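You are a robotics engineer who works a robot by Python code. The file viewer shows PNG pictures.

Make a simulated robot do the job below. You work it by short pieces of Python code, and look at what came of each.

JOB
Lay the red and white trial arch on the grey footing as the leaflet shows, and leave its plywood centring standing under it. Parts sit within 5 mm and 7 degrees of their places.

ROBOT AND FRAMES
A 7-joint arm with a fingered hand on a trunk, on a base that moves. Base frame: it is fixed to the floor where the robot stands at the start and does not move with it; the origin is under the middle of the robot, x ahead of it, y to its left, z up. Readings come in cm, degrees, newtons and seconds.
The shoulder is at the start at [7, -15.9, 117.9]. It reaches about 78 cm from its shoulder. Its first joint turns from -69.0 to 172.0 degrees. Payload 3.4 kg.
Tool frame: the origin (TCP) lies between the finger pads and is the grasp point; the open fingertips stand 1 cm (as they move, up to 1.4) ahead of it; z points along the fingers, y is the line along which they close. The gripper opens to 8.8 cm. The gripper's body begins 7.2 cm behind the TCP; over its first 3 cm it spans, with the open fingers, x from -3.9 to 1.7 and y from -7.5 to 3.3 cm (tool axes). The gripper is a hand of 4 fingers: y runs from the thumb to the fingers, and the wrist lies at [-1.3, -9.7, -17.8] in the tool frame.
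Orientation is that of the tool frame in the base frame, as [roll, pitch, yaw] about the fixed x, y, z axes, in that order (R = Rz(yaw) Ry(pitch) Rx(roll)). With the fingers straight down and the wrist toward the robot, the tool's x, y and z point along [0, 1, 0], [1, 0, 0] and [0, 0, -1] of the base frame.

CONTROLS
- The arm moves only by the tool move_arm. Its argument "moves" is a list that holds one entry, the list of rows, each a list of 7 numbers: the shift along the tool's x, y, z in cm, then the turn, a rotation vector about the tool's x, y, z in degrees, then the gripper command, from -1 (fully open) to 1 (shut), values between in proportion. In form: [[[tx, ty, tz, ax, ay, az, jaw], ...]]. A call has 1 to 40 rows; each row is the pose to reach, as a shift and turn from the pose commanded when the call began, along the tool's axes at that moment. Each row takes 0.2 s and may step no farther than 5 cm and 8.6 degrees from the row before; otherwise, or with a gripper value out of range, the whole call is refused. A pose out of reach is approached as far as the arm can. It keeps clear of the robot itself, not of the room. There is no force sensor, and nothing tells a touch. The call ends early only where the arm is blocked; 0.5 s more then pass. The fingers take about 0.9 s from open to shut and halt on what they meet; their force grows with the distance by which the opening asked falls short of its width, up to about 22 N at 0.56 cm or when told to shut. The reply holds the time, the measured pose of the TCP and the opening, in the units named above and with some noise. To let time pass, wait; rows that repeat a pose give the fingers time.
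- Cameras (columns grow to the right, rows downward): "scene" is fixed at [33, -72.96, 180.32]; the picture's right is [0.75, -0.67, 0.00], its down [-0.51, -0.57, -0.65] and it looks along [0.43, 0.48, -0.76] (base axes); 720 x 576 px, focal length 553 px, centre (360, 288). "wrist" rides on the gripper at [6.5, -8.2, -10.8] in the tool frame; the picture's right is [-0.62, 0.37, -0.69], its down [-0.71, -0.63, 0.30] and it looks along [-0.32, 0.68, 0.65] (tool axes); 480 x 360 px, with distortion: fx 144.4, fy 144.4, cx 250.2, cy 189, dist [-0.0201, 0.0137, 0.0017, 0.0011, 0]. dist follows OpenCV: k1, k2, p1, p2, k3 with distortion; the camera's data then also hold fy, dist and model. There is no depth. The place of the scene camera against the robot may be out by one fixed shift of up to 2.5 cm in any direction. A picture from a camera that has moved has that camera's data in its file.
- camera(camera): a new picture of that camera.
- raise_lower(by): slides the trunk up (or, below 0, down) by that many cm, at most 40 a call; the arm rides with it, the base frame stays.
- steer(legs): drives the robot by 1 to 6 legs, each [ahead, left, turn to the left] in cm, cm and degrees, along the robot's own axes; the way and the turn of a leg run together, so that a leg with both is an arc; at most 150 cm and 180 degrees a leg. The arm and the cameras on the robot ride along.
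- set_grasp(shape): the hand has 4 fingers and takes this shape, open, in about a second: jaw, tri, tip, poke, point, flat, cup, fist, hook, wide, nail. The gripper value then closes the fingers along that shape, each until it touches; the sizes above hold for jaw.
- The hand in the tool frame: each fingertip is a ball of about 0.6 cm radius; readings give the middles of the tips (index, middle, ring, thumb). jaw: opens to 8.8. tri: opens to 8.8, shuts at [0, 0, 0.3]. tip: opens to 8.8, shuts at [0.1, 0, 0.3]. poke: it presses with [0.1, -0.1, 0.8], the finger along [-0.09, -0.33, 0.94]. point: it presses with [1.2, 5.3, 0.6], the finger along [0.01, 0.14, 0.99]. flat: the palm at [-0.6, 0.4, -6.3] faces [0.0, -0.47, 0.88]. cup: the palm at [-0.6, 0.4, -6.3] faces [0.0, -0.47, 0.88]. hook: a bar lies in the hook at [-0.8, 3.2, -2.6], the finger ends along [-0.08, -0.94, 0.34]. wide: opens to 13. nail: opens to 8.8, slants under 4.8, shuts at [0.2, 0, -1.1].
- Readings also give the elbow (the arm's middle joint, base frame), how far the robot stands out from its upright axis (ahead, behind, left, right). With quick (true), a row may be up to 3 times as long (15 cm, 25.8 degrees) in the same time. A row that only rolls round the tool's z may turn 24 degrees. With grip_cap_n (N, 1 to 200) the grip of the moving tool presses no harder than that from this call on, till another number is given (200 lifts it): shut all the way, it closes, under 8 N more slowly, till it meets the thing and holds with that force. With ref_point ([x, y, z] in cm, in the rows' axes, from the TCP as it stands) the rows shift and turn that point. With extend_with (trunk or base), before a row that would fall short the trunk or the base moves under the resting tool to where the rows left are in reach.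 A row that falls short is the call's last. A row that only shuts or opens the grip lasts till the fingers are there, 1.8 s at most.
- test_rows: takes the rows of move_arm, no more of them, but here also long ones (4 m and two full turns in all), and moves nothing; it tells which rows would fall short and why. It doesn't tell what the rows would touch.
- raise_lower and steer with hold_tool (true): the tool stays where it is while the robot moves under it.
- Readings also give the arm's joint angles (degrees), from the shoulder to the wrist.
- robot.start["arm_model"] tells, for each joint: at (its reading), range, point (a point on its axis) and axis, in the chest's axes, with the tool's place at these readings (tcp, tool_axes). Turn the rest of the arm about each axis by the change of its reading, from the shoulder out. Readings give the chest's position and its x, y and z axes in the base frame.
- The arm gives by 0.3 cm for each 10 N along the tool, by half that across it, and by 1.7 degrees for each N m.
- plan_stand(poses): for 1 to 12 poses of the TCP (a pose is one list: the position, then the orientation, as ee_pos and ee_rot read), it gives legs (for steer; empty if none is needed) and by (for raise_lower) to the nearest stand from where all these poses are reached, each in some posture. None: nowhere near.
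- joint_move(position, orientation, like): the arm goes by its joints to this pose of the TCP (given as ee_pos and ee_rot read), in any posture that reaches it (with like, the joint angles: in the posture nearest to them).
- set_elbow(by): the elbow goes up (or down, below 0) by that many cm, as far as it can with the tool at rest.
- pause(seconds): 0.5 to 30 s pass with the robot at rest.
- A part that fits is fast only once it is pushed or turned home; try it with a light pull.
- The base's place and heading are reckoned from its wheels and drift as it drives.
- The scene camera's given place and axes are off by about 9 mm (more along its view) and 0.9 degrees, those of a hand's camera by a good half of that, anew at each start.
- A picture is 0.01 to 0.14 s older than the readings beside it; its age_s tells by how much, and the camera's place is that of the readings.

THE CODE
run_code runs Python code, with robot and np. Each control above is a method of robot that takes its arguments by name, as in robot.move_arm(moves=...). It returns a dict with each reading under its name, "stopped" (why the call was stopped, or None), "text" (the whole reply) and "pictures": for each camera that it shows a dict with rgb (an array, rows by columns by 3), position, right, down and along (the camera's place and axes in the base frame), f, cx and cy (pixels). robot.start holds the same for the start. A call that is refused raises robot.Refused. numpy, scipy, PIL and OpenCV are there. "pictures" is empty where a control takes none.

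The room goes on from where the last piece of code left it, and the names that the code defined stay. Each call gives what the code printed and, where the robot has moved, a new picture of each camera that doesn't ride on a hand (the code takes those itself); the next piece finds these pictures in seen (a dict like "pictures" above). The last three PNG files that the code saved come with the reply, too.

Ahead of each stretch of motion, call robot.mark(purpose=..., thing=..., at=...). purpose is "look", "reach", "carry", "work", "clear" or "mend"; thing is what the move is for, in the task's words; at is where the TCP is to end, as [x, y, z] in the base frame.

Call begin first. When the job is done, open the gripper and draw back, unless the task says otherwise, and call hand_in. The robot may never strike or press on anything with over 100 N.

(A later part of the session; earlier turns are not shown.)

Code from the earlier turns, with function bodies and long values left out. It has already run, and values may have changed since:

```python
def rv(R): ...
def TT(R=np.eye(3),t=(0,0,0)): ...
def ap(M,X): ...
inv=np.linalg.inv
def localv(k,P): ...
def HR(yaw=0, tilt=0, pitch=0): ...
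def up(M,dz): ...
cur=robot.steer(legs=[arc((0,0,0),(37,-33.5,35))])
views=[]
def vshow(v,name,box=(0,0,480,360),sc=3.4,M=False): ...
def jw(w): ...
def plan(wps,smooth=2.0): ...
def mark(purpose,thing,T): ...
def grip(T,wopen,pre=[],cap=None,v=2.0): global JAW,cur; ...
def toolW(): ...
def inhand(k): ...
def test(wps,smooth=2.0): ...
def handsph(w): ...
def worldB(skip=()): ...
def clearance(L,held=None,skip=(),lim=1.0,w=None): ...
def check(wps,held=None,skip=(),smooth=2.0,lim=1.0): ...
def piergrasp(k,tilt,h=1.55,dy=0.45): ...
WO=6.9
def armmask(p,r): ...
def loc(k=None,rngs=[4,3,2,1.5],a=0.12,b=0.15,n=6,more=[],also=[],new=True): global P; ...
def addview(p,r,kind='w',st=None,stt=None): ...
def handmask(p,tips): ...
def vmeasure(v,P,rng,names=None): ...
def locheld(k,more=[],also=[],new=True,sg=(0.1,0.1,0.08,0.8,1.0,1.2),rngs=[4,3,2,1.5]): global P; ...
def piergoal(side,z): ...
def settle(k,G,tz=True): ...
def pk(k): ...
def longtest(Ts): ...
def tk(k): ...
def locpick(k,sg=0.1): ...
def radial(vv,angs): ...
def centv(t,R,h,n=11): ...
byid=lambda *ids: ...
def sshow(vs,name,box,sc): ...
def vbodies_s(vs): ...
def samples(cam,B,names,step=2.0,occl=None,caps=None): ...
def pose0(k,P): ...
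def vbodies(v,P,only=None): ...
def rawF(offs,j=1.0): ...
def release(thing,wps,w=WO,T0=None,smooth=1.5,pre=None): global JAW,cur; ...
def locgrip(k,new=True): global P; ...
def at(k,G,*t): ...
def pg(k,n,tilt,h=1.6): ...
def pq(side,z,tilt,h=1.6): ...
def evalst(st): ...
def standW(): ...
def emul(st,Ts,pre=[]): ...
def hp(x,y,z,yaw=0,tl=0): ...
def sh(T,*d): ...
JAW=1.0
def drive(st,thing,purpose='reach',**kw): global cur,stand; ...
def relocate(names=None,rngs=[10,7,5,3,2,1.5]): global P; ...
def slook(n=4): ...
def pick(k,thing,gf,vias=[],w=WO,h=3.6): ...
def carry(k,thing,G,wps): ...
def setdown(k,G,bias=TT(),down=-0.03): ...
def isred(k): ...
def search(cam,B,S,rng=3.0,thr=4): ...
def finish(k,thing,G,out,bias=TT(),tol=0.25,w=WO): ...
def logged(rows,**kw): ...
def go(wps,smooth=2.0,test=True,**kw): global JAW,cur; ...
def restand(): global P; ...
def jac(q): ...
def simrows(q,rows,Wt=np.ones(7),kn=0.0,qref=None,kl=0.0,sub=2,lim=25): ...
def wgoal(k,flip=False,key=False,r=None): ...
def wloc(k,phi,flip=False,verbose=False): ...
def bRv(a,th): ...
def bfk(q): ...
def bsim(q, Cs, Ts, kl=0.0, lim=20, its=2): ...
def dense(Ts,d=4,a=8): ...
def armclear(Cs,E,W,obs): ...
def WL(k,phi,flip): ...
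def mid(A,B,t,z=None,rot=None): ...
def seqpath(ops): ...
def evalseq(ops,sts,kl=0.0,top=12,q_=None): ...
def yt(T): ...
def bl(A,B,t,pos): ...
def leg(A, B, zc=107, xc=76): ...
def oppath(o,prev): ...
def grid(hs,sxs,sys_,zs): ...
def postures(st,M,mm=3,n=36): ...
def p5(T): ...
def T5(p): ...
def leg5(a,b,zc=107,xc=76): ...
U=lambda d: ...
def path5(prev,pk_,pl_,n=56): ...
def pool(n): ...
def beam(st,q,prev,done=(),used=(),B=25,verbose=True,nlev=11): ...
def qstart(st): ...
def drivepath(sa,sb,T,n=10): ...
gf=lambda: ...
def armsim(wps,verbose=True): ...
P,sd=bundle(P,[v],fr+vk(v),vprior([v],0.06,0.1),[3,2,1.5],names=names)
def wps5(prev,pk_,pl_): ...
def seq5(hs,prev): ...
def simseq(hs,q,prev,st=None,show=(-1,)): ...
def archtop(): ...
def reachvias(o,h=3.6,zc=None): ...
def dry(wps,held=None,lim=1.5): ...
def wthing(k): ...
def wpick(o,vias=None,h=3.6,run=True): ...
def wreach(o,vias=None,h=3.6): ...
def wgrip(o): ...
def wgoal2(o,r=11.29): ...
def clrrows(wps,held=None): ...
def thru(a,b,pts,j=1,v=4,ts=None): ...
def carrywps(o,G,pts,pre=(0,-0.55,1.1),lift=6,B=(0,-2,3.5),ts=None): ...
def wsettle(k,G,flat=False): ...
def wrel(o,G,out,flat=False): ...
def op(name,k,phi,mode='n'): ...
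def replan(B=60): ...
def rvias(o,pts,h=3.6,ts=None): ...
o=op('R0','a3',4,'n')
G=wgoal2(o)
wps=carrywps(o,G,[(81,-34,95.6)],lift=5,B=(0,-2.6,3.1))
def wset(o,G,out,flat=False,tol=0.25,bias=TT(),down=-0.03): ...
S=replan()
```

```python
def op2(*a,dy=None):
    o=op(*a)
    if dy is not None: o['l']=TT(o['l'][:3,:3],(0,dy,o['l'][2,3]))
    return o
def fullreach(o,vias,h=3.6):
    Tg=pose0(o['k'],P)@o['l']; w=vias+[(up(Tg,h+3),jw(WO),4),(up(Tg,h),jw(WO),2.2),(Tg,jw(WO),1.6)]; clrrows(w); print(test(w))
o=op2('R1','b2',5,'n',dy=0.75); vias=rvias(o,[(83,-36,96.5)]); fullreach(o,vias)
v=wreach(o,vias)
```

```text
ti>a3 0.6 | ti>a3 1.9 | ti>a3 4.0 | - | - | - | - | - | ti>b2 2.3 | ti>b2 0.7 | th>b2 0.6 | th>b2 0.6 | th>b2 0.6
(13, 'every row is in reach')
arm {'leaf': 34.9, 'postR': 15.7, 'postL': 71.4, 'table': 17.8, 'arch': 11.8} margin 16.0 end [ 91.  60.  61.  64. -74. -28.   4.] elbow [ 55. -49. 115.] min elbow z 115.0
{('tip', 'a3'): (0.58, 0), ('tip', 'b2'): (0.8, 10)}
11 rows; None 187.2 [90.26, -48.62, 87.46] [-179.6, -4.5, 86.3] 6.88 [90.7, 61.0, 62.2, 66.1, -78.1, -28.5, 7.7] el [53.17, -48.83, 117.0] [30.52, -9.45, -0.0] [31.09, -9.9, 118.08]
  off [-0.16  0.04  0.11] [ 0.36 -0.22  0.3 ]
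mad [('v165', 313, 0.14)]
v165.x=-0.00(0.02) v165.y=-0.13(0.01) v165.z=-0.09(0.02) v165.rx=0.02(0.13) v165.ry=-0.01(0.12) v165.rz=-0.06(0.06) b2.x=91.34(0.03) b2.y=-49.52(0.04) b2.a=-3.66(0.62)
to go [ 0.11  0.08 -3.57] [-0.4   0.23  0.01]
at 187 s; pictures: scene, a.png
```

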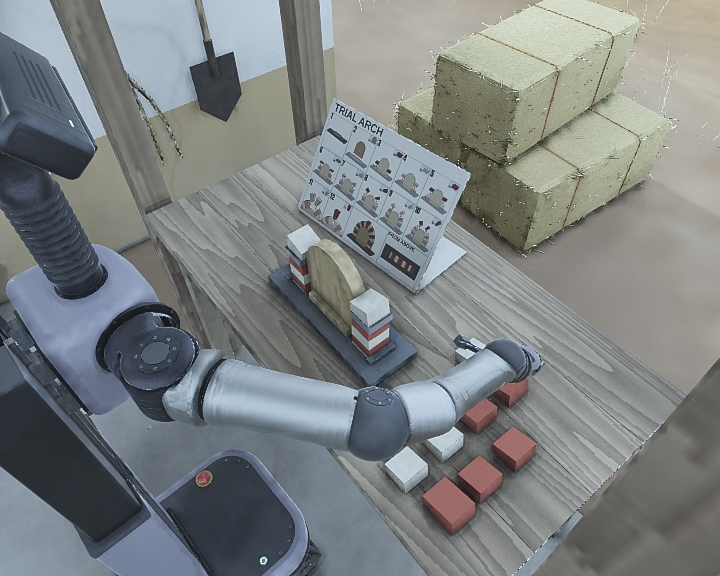

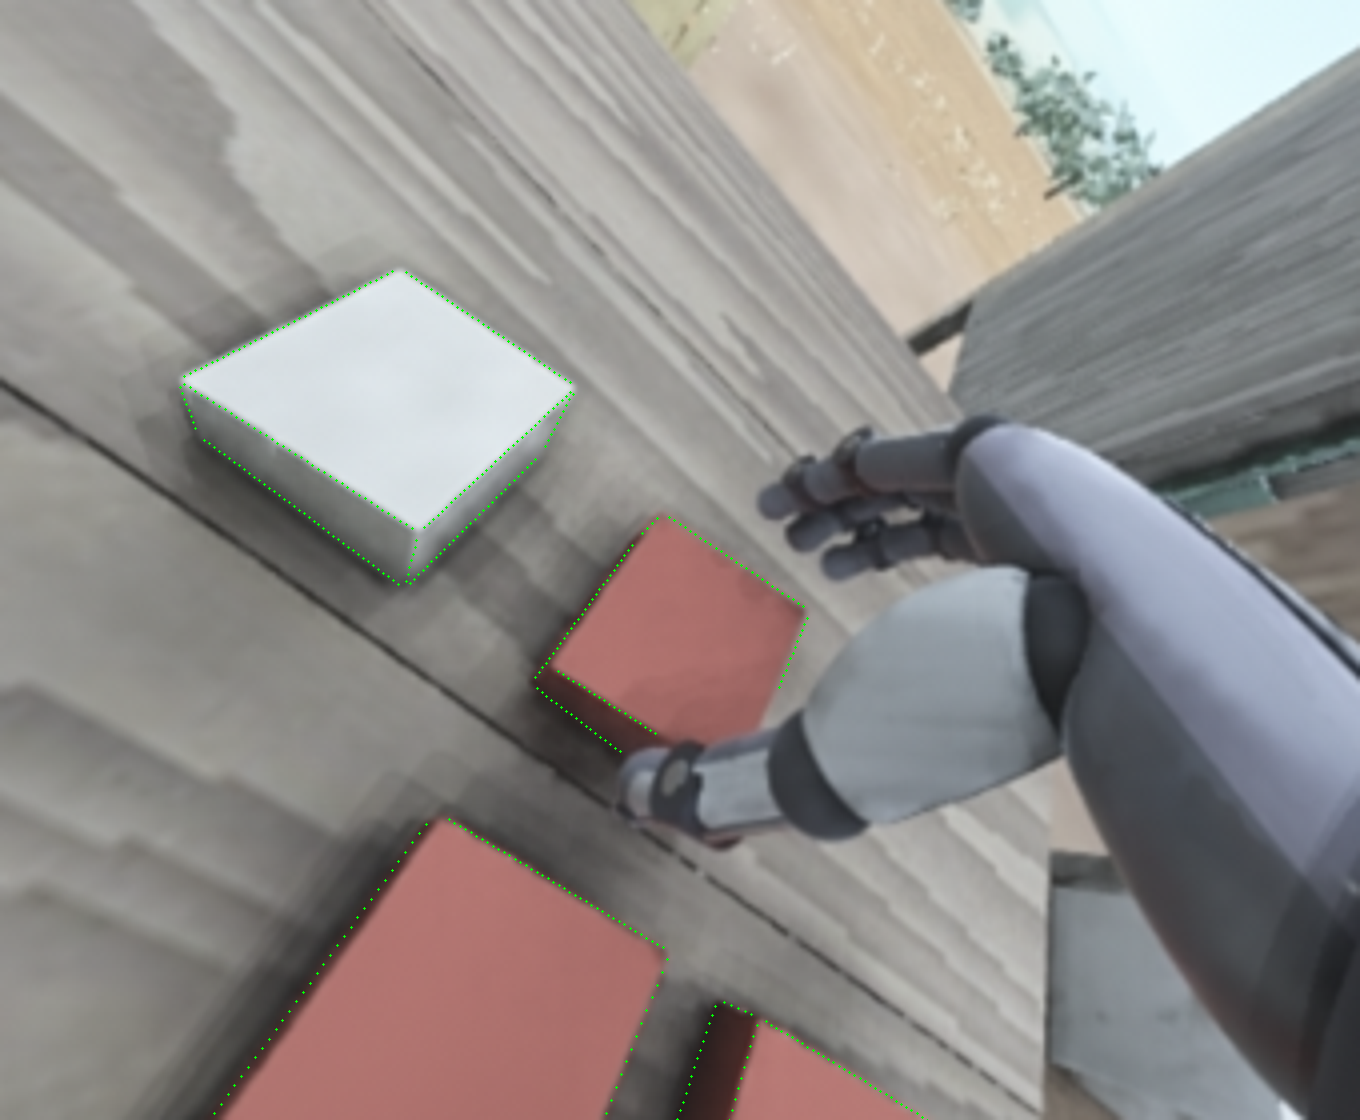

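```python
def rowclr(wps,held=None):
    rows,L=plan(wps); L=[(toolW(),JAW)]+L; out=[];txt=[]
    for a,b in zip(L[:-1],L[1:]):
        c={kk:x for kk,x in clearance([a,b],held,lim=4).items() if kk[1]!='table'}
        kk=min(c,key=lambda z:c[z][0]) if c else None; txt.append('%s>%s %.1f'%(kk[0][:2],kk[1],c[kk][0]) if c else '-'); out.append(c[kk][0] if c else 4)
    print(' | '.join(txt)); return np.array(out)
def wcarry(o,G,pts,run=True,**kw):
    wps=carrywps(o,G,pts,**kw); Q_,cl=armsim(wps); c=rowclr(wps,o['k']); print(test(wps))
    if c[4:-3].min()<1.5 or c.min()<0.4 or min(cl.values())<1: raise RuntimeError('too close')
    if run: return carry(o['k'],wthing(o['k']),G,wps)
v=wgrip(o); G=wgoal2(o)
v=wcarry(o,G,[(84,-37,98)],lift=5.5,B=(0,-3,2.8))
```

```text
None 190.0 [90.32, -48.51, 83.84] [179.8, -4.8, 86.4] 4.94 [84.9, 58.2, 62.7, 61.7, -73.7, -23.5, 3.9] el [54.15, -47.73, 115.37] [30.52, -9.45, -0.0] [31.09, -9.9, 118.08]
[[0.56, 3.02, 0.33], [-0.92, 3.09, 0.29], [-2.37, 3.14, 0.01], [0.06, -3.24, 0.32]]
  off [-0.02  0.15 -0.14] [-0.2  -0.02 -0.12]
mad [('v166', 372, 0.12)]
v166.x=0.03(0.01) v166.y=-0.11(0.01) v166.z=0.06(0.02) v166.rx=-0.03(0.12) v166.ry=-0.07(0.11) v166.rz=-0.02(0.06) b2h.x=-0.05(0.05) b2h.y=0.06(0.03) b2h.z=-0.02(0.05) b2h.rx=-0.05(0.38) b2h.ry=0.25(0.47) b2h.rz=-0.78(0.50)
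grasp [0.07 0.7  1.91] planned [0.   0.75 1.8 ]
arm {'leaf': 33.9, 'postR': 16.1, 'postL': 61.7, 'table': 14.8, 'arch': 7.3} margin 16.0 end [ 120.   48.   58.  127. -119.  -75.   82.] elbow [ 57. -45. 125.] min elbow z 113.0
th>b1 1.3 | th>b1 1.7 | th>b1 2.0 | HE>b1 2.7 | HE>a4 3.4 | - | - | - | - | HE>a3 1.5 | HE>a3 1.0 | HE>a3 1.9 | HE>c 1.4 | HE>c 0.8
(14, 'every row is in reach')
Traceback (most recent call last):
  File "code110", line 12, in <module>
    v=wcarry(o,G,[(84,-37,98)],lift=5.5,B=(0,-3,2.8))
  File "code110", line 9, in wcarry
    if c[4:-3].min()<1.5 or c.min()<0.4 or min(cl.values())<1: raise RuntimeError('too close')
                                                               ^^^^^^^^^^^^^^^^^^^^^^^^^^^^^^^
RuntimeError: too close
at 190 s; pictures: scene, b.png
```

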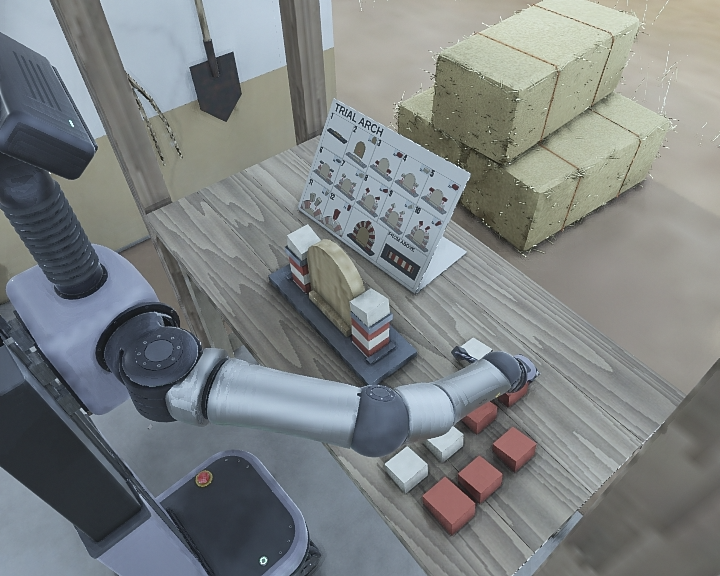

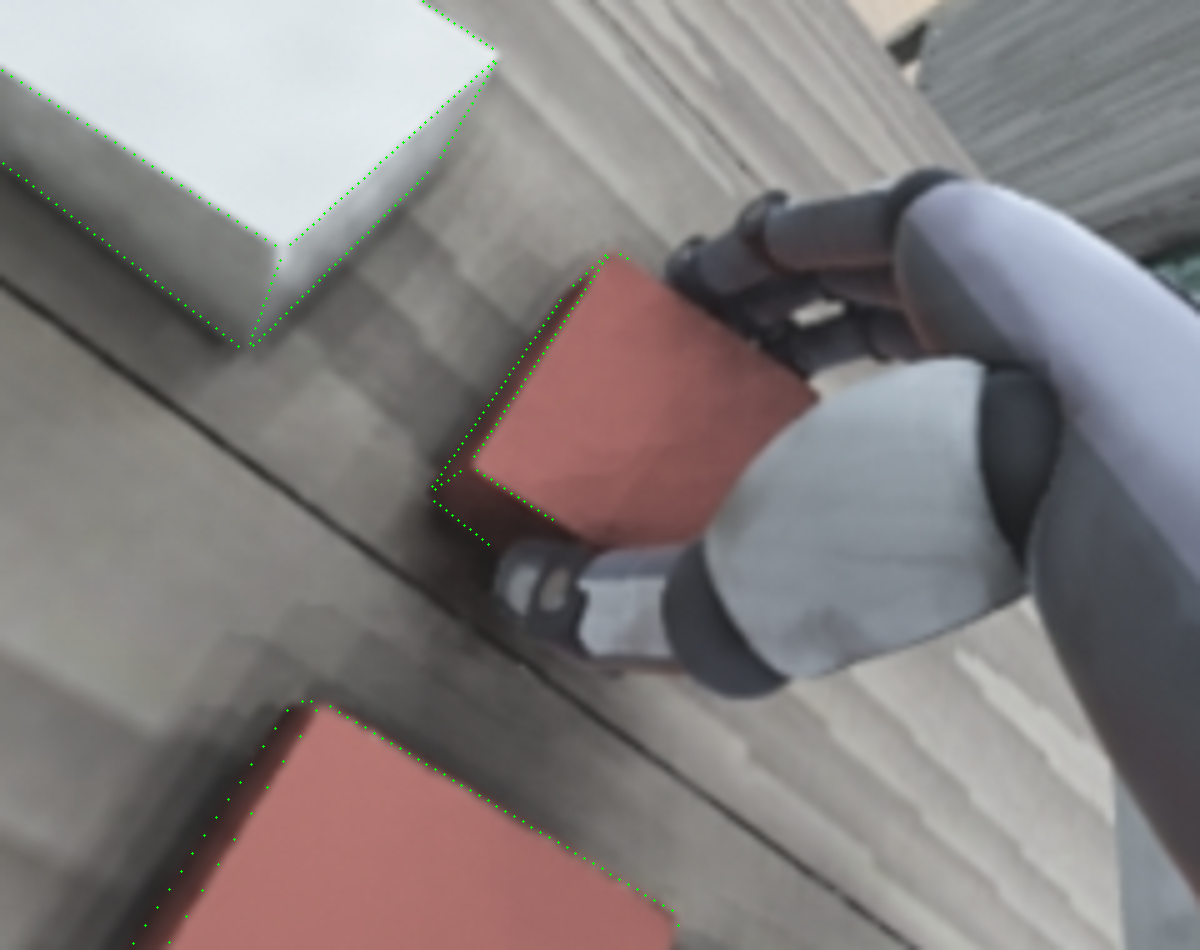

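```python
v=wcarry(o,G,[(83,-36,101.3)],lift=5.5,B=(0,-3,3.2))
```

```text
arm {'leaf': 33.9, 'postR': 16.1, 'postL': 61.7, 'table': 14.8, 'arch': 7.3} margin 16.0 end [ 120.   48.   58.  127. -119.  -75.   82.] elbow [ 57. -45. 125.] min elbow z 113.0
th>b1 1.3 | th>b1 1.7 | th>b1 2.0 | HE>b1 2.7 | HE>a4 3.5 | - | - | - | - | HE>a3 3.5 | HE>a3 2.0 | HE>a3 2.4 | HE>a3 2.1 | HE>c 1.2 | HE>c 0.8
(15, 'every row is in reach')
{('HELD', 'table'): (0.45, 0), ('HELD', 'c'): (0.83, 13)}
15 rows; None 193.6 [77.25, -21.59, 100.91] [179.9, 11.0, 87.6] 4.94 [117.8, 49.0, 61.7, 127.8, -119.3, -77.3, 81.6] el [56.13, -44.89, 126.11] [30.52, -9.45, -0.0] [31.09, -9.86, 118.0]
  off [-0.08 -0.02 -0.06] [ 0.05  0.42 -0.15]
mad [('v167', 917, 0.21)]
v167.x=0.09(0.02) v167.y=0.01(0.01) v167.z=-0.02(0.01) v167.rx=0.03(0.05) v167.ry=-0.03(0.05) v167.rz=-0.04(0.04) b2h2.x=-0.01(0.05) b2h2.y=-0.03(0.03) b2h2.z=-0.06(0.06) b2h2.rx=-0.39(0.53) b2h2.ry=0.28(0.56) b2h2.rz=-0.60(0.46)
b2 from goal [-0.02 -0.57  1.12] [ 0.    0.35 -0.4 ]
at 194 s; pictures: scene, a.png
```

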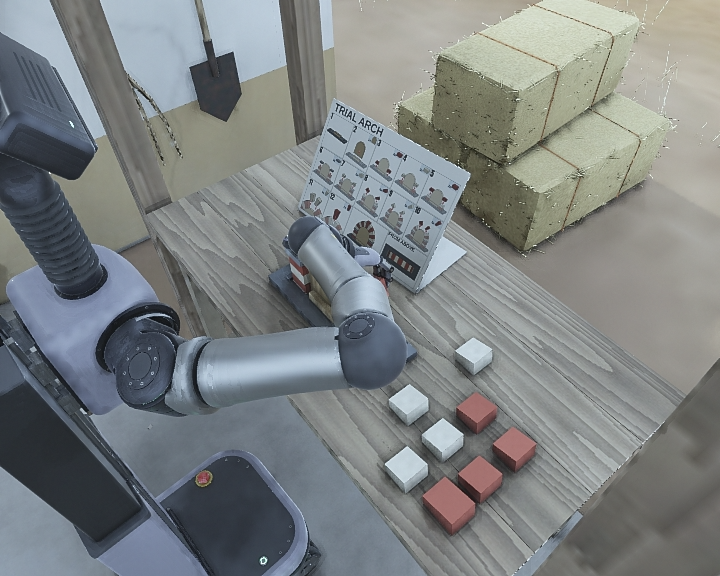

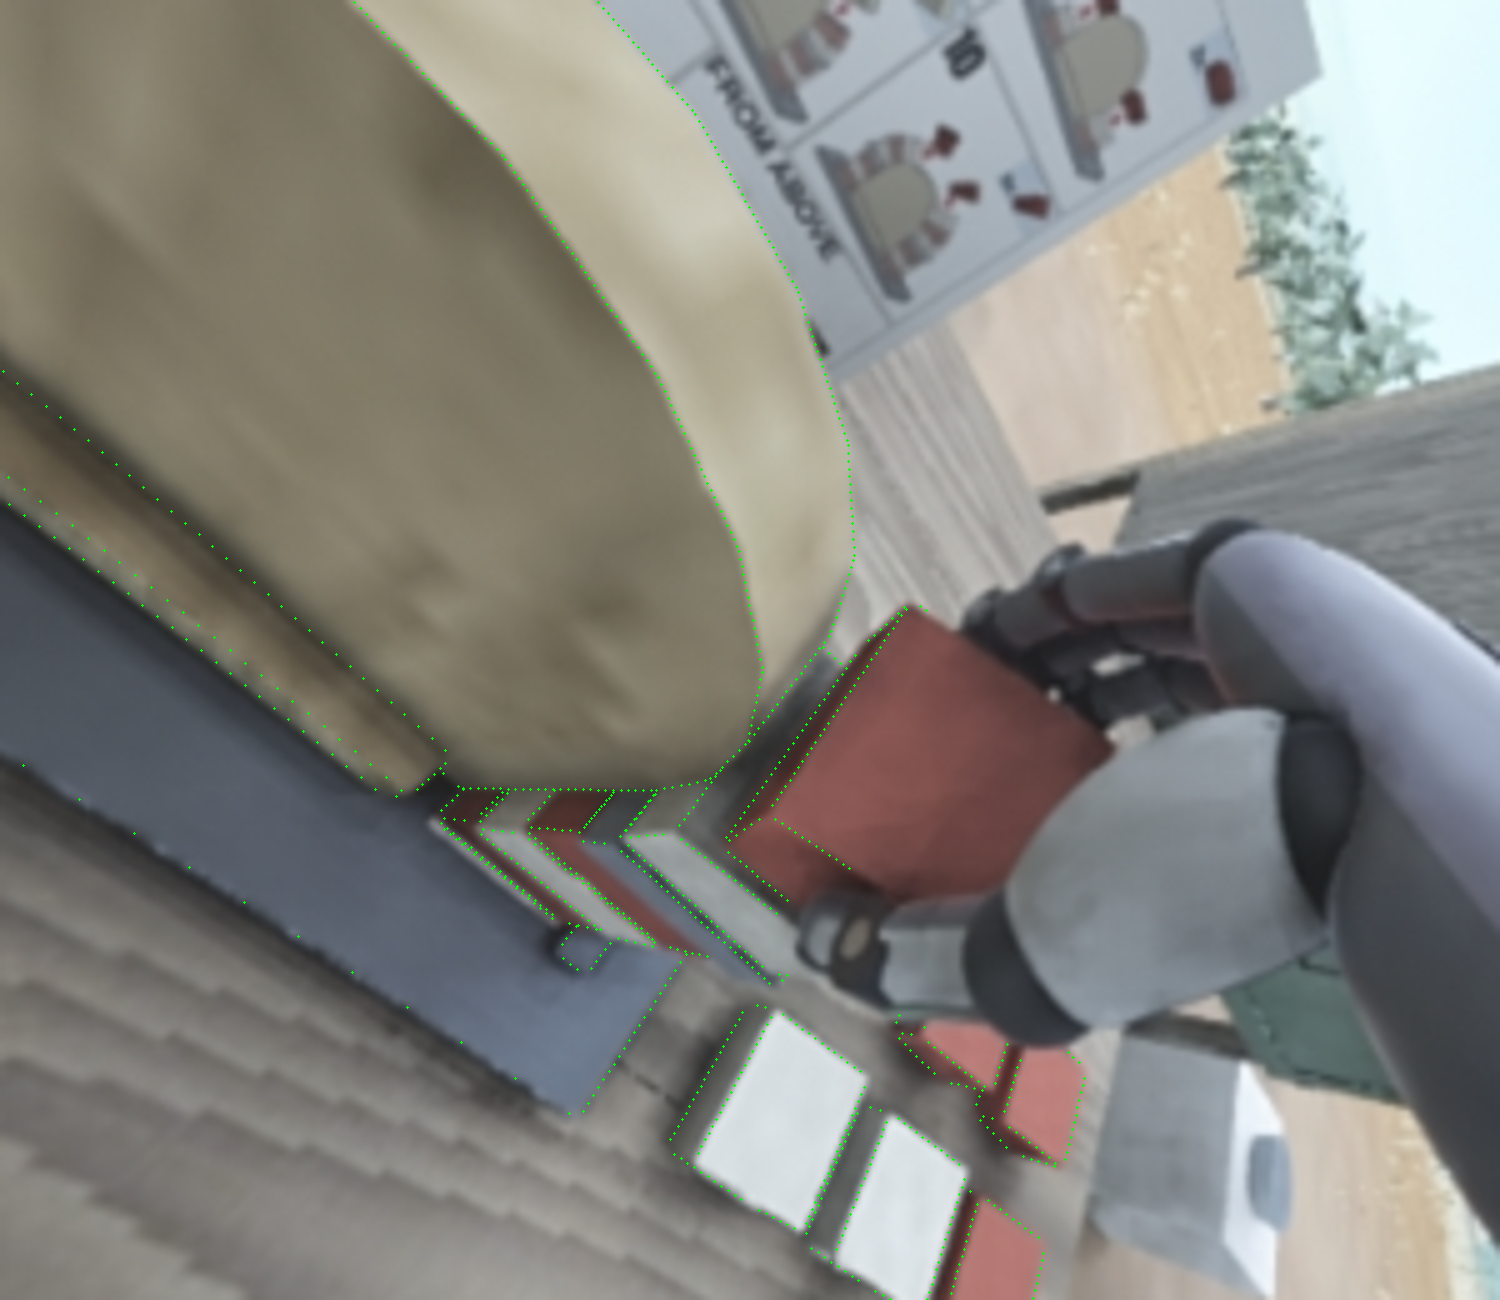

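```python
v=wset(o,G,[((0,-0.8,2.2),2.0),((0.2,-3.5,5.0,0,5),3)],down=0.0)
S=replan()
for s in S[1:4]: print('pen %d rows %d m %d'%(s['pen'],s['rows'],s['m']),' '.join('%s:%s,%d%s(%d/%d)'%x for x in s['h']))
```

```text
5 rows; None 195.7 [77.13, -21.32, 99.66] [179.6, 11.2, 87.6] 4.94 [116.4, 47.8, 60.5, 127.7, -121.7, -76.9, 83.7] el [56.79, -44.62, 126.09] [30.52, -9.46, -0.0] [31.08, -9.87, 118.0]
  off [ 0.13  0.06 -0.07] [-0.01 -0.17  0.46]
mad [('v168', 845, 0.26)]
v168.x=-0.07(0.01) v168.y=-0.07(0.01) v168.z=0.04(0.01) v168.rx=-0.01(0.06) v168.ry=-0.06(0.04) v168.rz=-0.00(0.04) b2h3.x=0.02(0.05) b2h3.y=0.02(0.04) b2h3.z=-0.05(0.06) b2h3.rx=-0.22(0.69) b2h3.ry=0.19(0.60) b2h3.rz=0.05(0.65)
b2 from goal [ 0.01  0.07 -0.01] [-0.44  0.2  -0.41]
clear {}
None 198.1 [77.4, -24.74, 104.69] [179.6, 6.4, 87.8] 6.97 [124.0, 59.3, 62.3, 128.2, -113.5, -73.7, 72.0] el [51.84, -48.33, 126.15] [30.52, -9.45, -0.0] [31.06, -9.87, 118.01]
mad [('v169', 819, 0.19)]
v169.x=0.03(0.03) v169.y=-0.01(0.02) v169.z=-0.02(0.02) v169.rx=-0.05(0.05) v169.ry=-0.08(0.06) v169.rz=-0.09(0.04) b2p.x=0.02(0.03) b2p.y=0.02(0.04) b2p.z=-0.09(0.06) b2p.rx=-0.21(0.62) b2p.ry=-0.31(0.42) b2p.rz=-0.40(0.46)
b2 from goal [ 0.02  0.02 -0.09] [-0.21 -0.31 -0.4 ]
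(31.4, -9.9, 0.2, 115.8) pen 6 rows 306 m 11 L1:b3,0p(14/2) L2:a5,8p(13/4) R2:a2,33n(12/7) R3:b1,12n(16/6) L3:b4,15p(19/6) R4:a6,35n(11/9) L4:a4,28p(14/8) K:key,25p(13/2)
pen 10 rows 306 m 11 L1:b3,0p(14/2) L2:a5,8p(13/4) R2:a2,33n(12/7) R3:b1,12n(16/6) L3:b4,15p(19/6) R4:a6,35n(11/9) L4:a4,28p(14/8) K:key,32p(13/1)
pen 88 rows 309 m 6 L1:b4,0p(16/2) L2:a5,8p(13/4) R2:a6,33n(13/7) L3:b3,15p(13/6) R3:b1,12n(20/6) L4:a4,28p(15/9) R4:a2,35n(9/9) K:key,32p(6/1)
pen 94 rows 309 m 5 L1:b4,0p(16/2) L2:a5,8p(13/4) R2:a6,33n(13/7) L3:b3,15p(13/6) R3:b1,12n(20/6) L4:a4,28p(15/9) R4:a2,35n(9/9) K:key,25p(5/2)
at 198 s; pictures: scene, a.png, b.png
```

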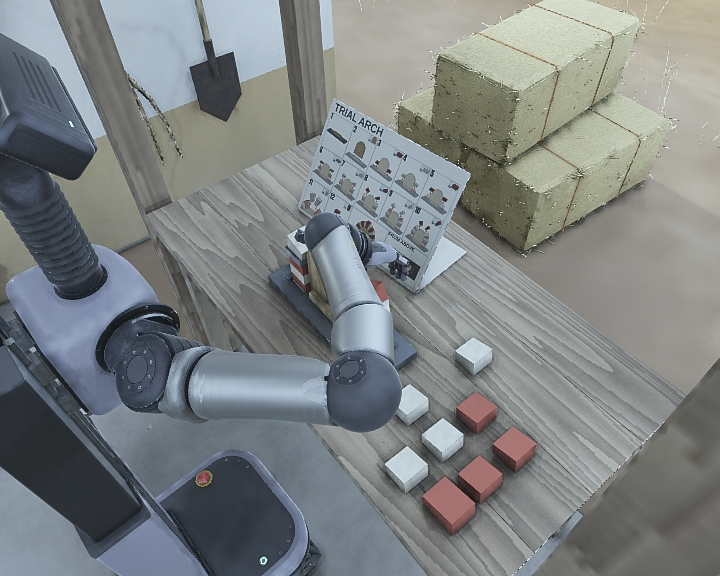

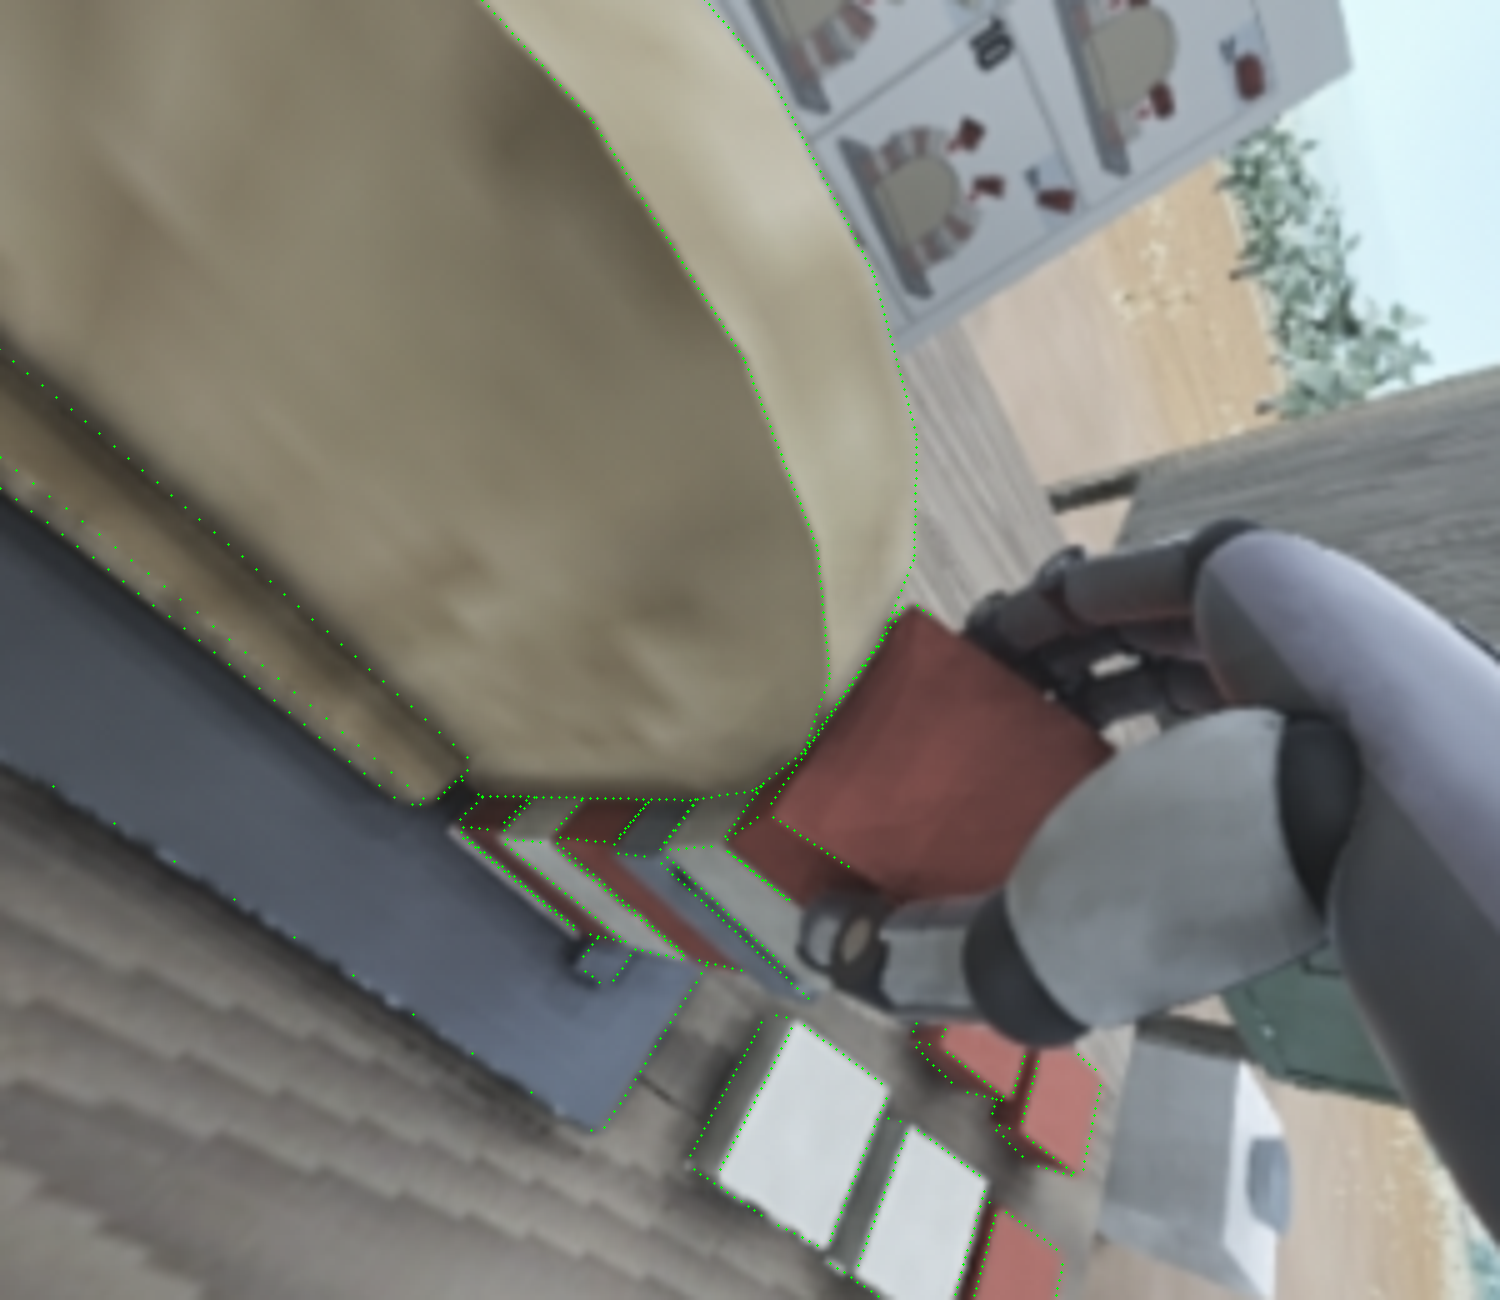

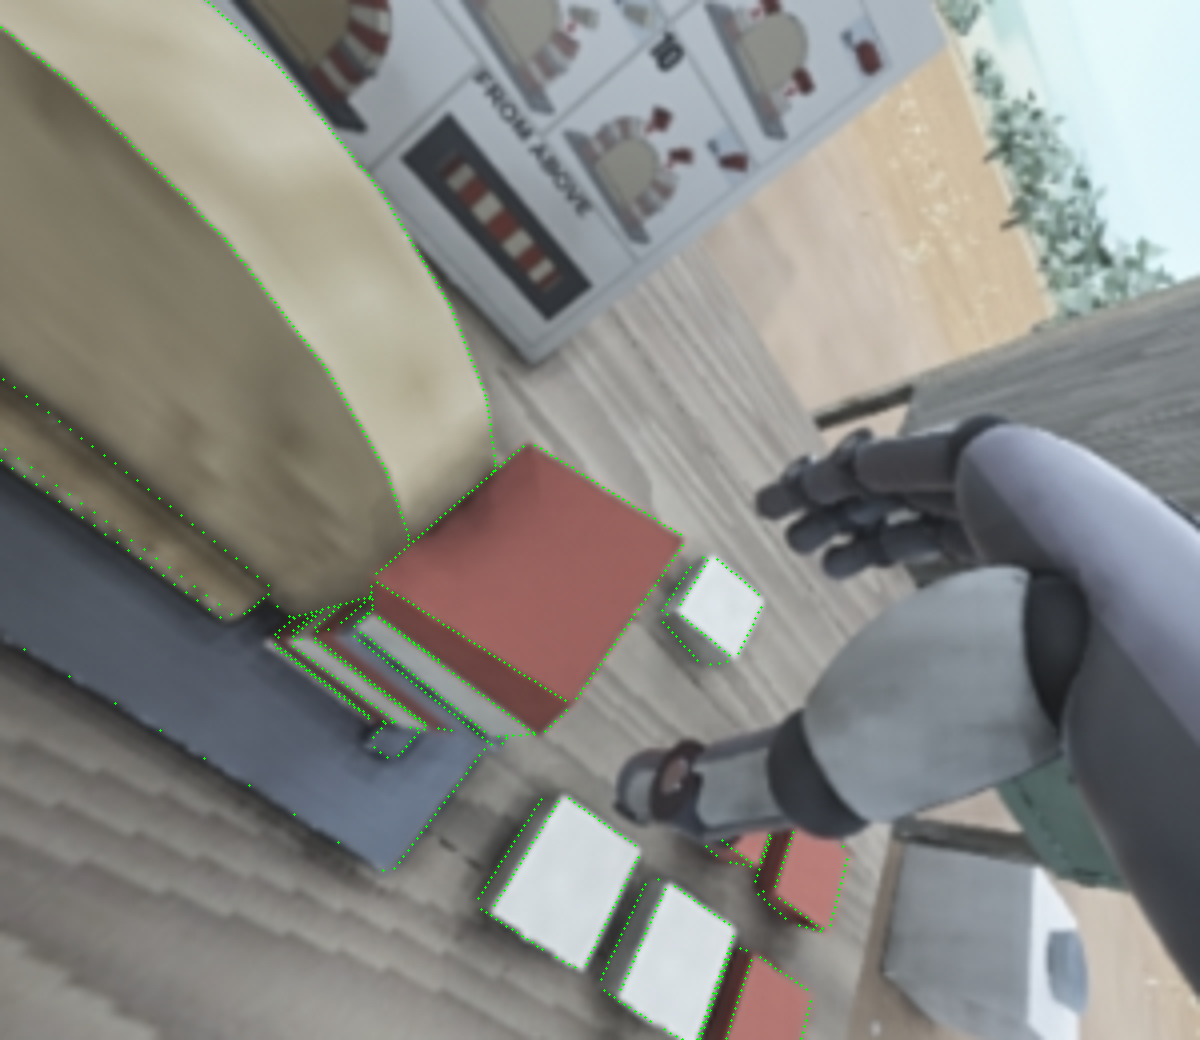

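```python
for k in('key','b3','b4','a5','a6'):
    V=ap(pose0(k,P),localv(k,P)); print(k,V.min(0).round(1),V.max(0).round(1))
vs=slook(); sshow(vs,'a.png',(370,400,560,550),7)
vshow(views[-1] if views[-1]['kind']=='w' else byid('v169'),'b.png',(170,230,330,360),8)
o=op2('L1','b3',0,'p',dy=0.8); vias=rvias(o,[(76.5,-38,99)]); fullreach(o,vias)
o=op2('L1','b4',0,'p',dy=0.8); vias=rvias(o,[(79.5,-38,99)]); fullreach(o,vias)
```

```text
key [ 62.4 -61.   79.8] [ 68.3 -53.2  84.2]
b3 [ 69.9 -60.7  79.8] [ 75.8 -54.6  83.7]
b4 [ 78.9 -61.3  79.8] [ 84.7 -55.2  83.7]
a5 [ 61.5 -50.7  79.8] [ 67.3 -44.6  83.7]
a6 [ 70.5 -51.3  79.8] [ 76.3 -45.1  83.7]
ti>b2 1.2 | ti>b2 2.3 | fi>a3 3.9 | - | - | - | - | - | - | ti>b1 3.8 | ti>b3 2.4 | ti>key 0.7 | ti>key 0.1 | th>key -0.1 | th>key -0.2
(15, 'every row is in reach')
ti>b2 1.3 | ti>b2 2.2 | fi>a3 3.9 | - | - | - | - | - | - | ti>b1 3.7 | ti>b4 2.4 | ti>b4 0.7 | th>b4 0.6 | th>b4 0.6 | th>b4 0.6
(15, 'every row is in reach')
at 198 s; pictures: scene, a.png, b.png
```

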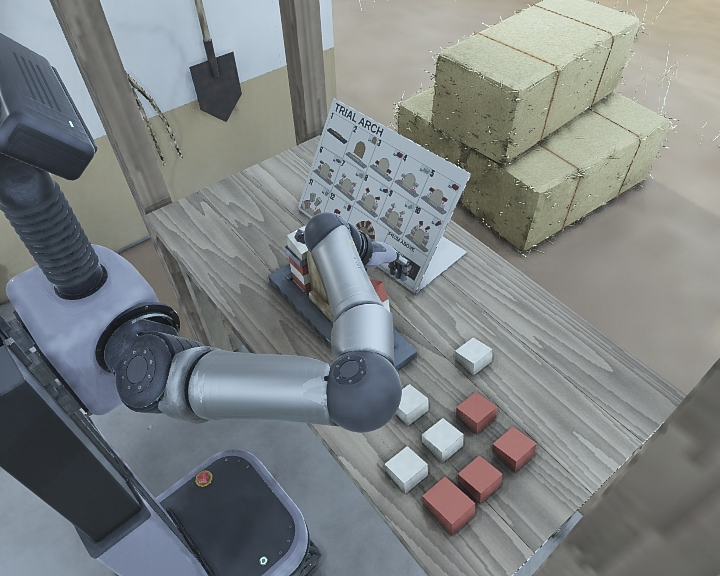

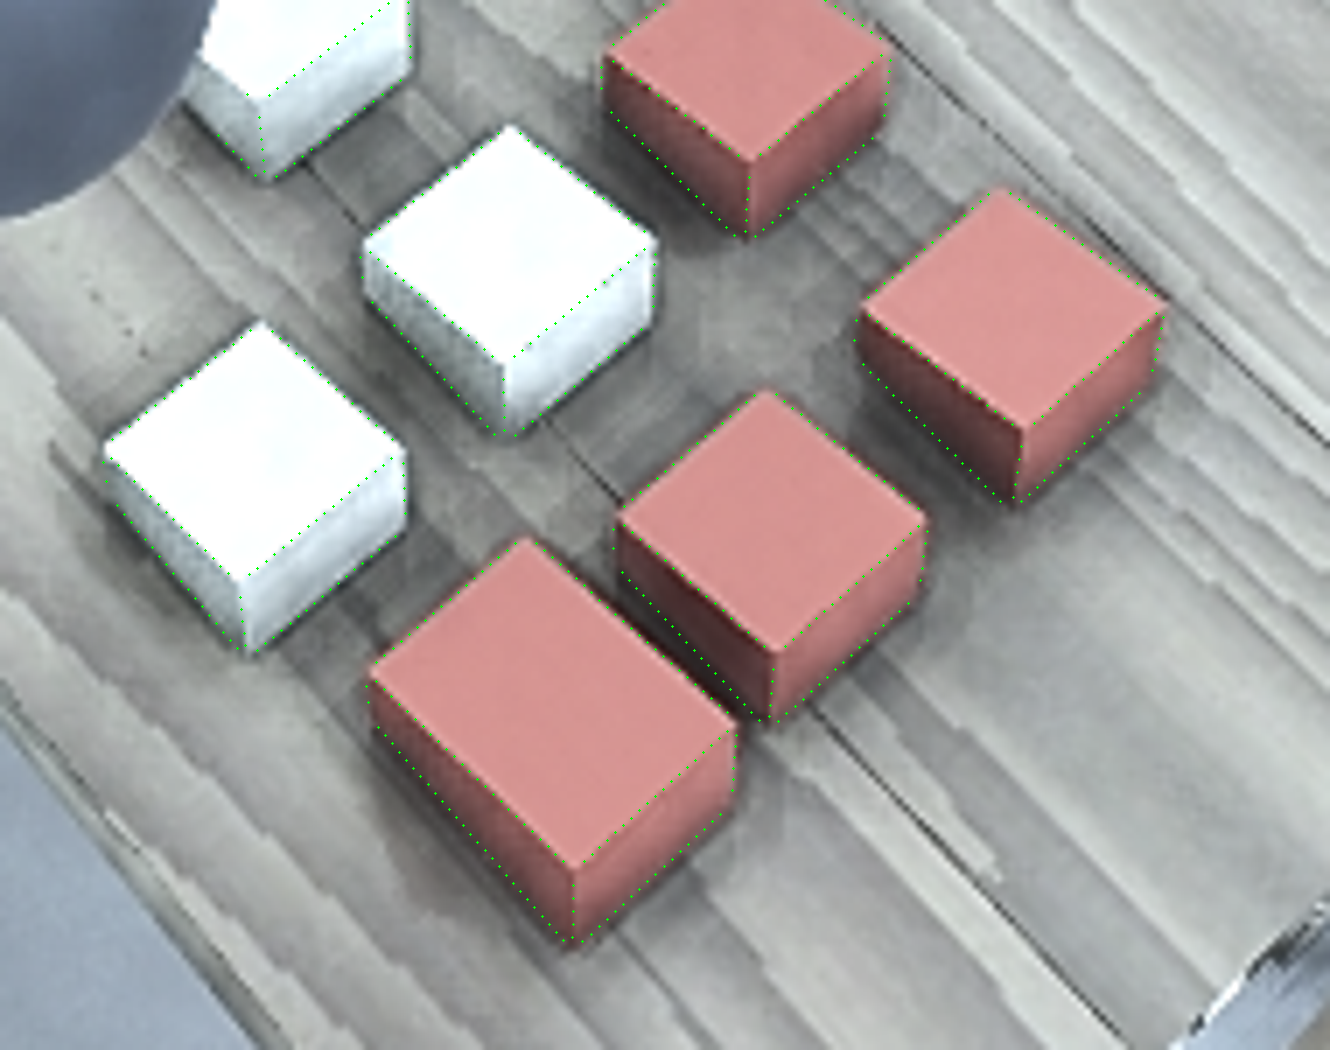

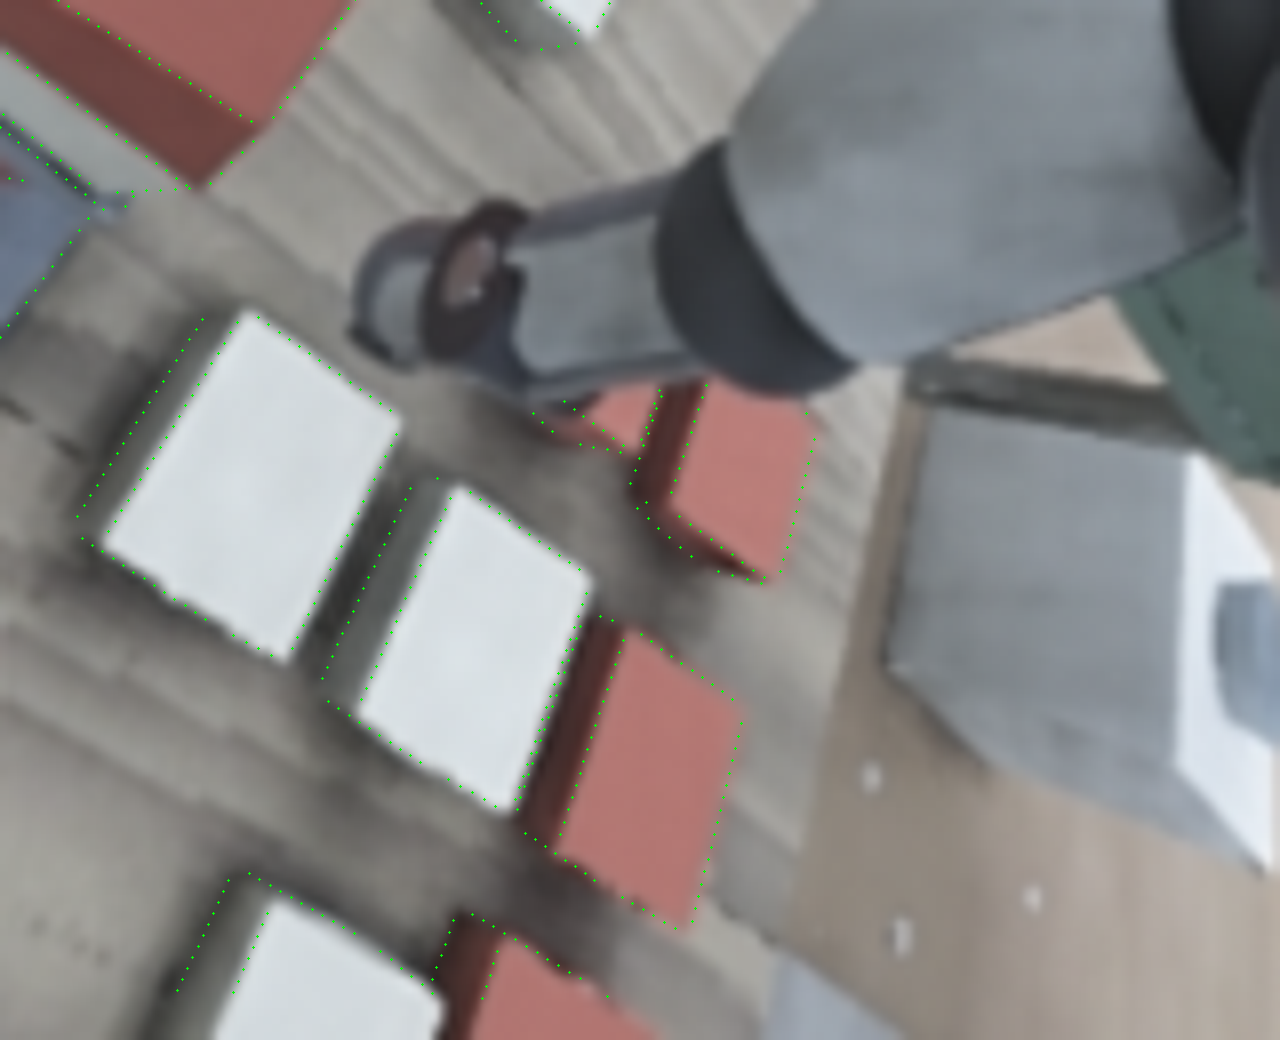

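```python
def wreach(o,vias=None,h=3.6):
    k=o['k']; w=o.get('w',WO); Tg=pose0(k,P)@o['l']
    wps=vias+[(up(Tg,h+3),jw(w),4),(up(Tg,h),jw(w),2.2)]
    Q_,cl=armsim(wps); rows,L=plan(wps); c=clearance([(toolW(),JAW)]+L,lim=1.2); print(c)
    if any(x[0]<0.45 for x in c.values()) or min(cl.values())<1: raise RuntimeError('too close')
    mark('reach',wthing(k),Tg); go(wps); v=locpick(k); Tg=pose0(k,P)@o['l']; d=(inv(toolW())@Tg); print('to go',(Tg[:3,3]-toolW()[:3,3]),rv(d[:3,:3]),cur['fingertips'])
    vshow(v,'a.png',(60,70,400,350),4); return v
def wgrip(o,v=1.6):
    k=o['k']; Tg=pose0(k,P)@o['l']
    if np.linalg.norm(toolW()[:2,3]-Tg[:2,3])>0.9: raise RuntimeError('check')
    mark('reach',wthing(k),Tg); grip(Tg,o.get('w',WO),v=v); v=locgrip(k); vshow(v,'b.png',(120,140,360,330),5); print('grasp',inv(inhand(k))[:3,3],'planned',o['l'][:3,3]); return v
o=op('L1','b3',0,'p'); o['l']=TT(HR(0,0),(0.2,0.7,1.95)); o['w']=6.2
vias=rvias(o,[(76.5,-38,99)]); v=wreach(o,vias,h=3.3)
```

```text
arm {'leaf': 39.3, 'postR': 10.6, 'postL': 67.6, 'table': 17.8, 'arch': 13.9} margin 15.0 end [120. 103.  43.  96. -99. -36.   0.] elbow [ 36. -53. 112.] min elbow z 111.0
{('tip', 'b3'): (0.84, 12), ('tip', 'key'): (0.9, 12)}
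13 rows; None 201.1 [72.05, -57.01, 87.31] [-179.7, 0.2, 86.6] 6.34 [119.7, 104.3, 44.5, 97.2, -100.3, -37.7, 0.8] el [34.31, -53.01, 113.57] [30.52, -9.45, -0.0] [30.9, -9.86, 117.8]
  off [-0.14  0.02 -0.17] [ 0.18 -0.14 -0.03]
mad [('v171', 782, 0.19)]
v171.x=0.01(0.01) v171.y=-0.01(0.01) v171.z=0.03(0.02) v171.rx=0.02(0.07) v171.ry=0.03(0.07) v171.rz=-0.04(0.04) b3.x=72.84(0.02) b3.y=-57.86(0.02) b3.a=-3.50(0.53)
to go [-0.    0.13 -3.44] [-0.2   0.11  0.22] [[0.5, 3.65, 0.43], [-0.87, 3.7, 0.24], [-2.35, 3.84, 0.02], [-0.06, -3.76, 0.26]]
at 201 s; pictures: scene, a.png
```

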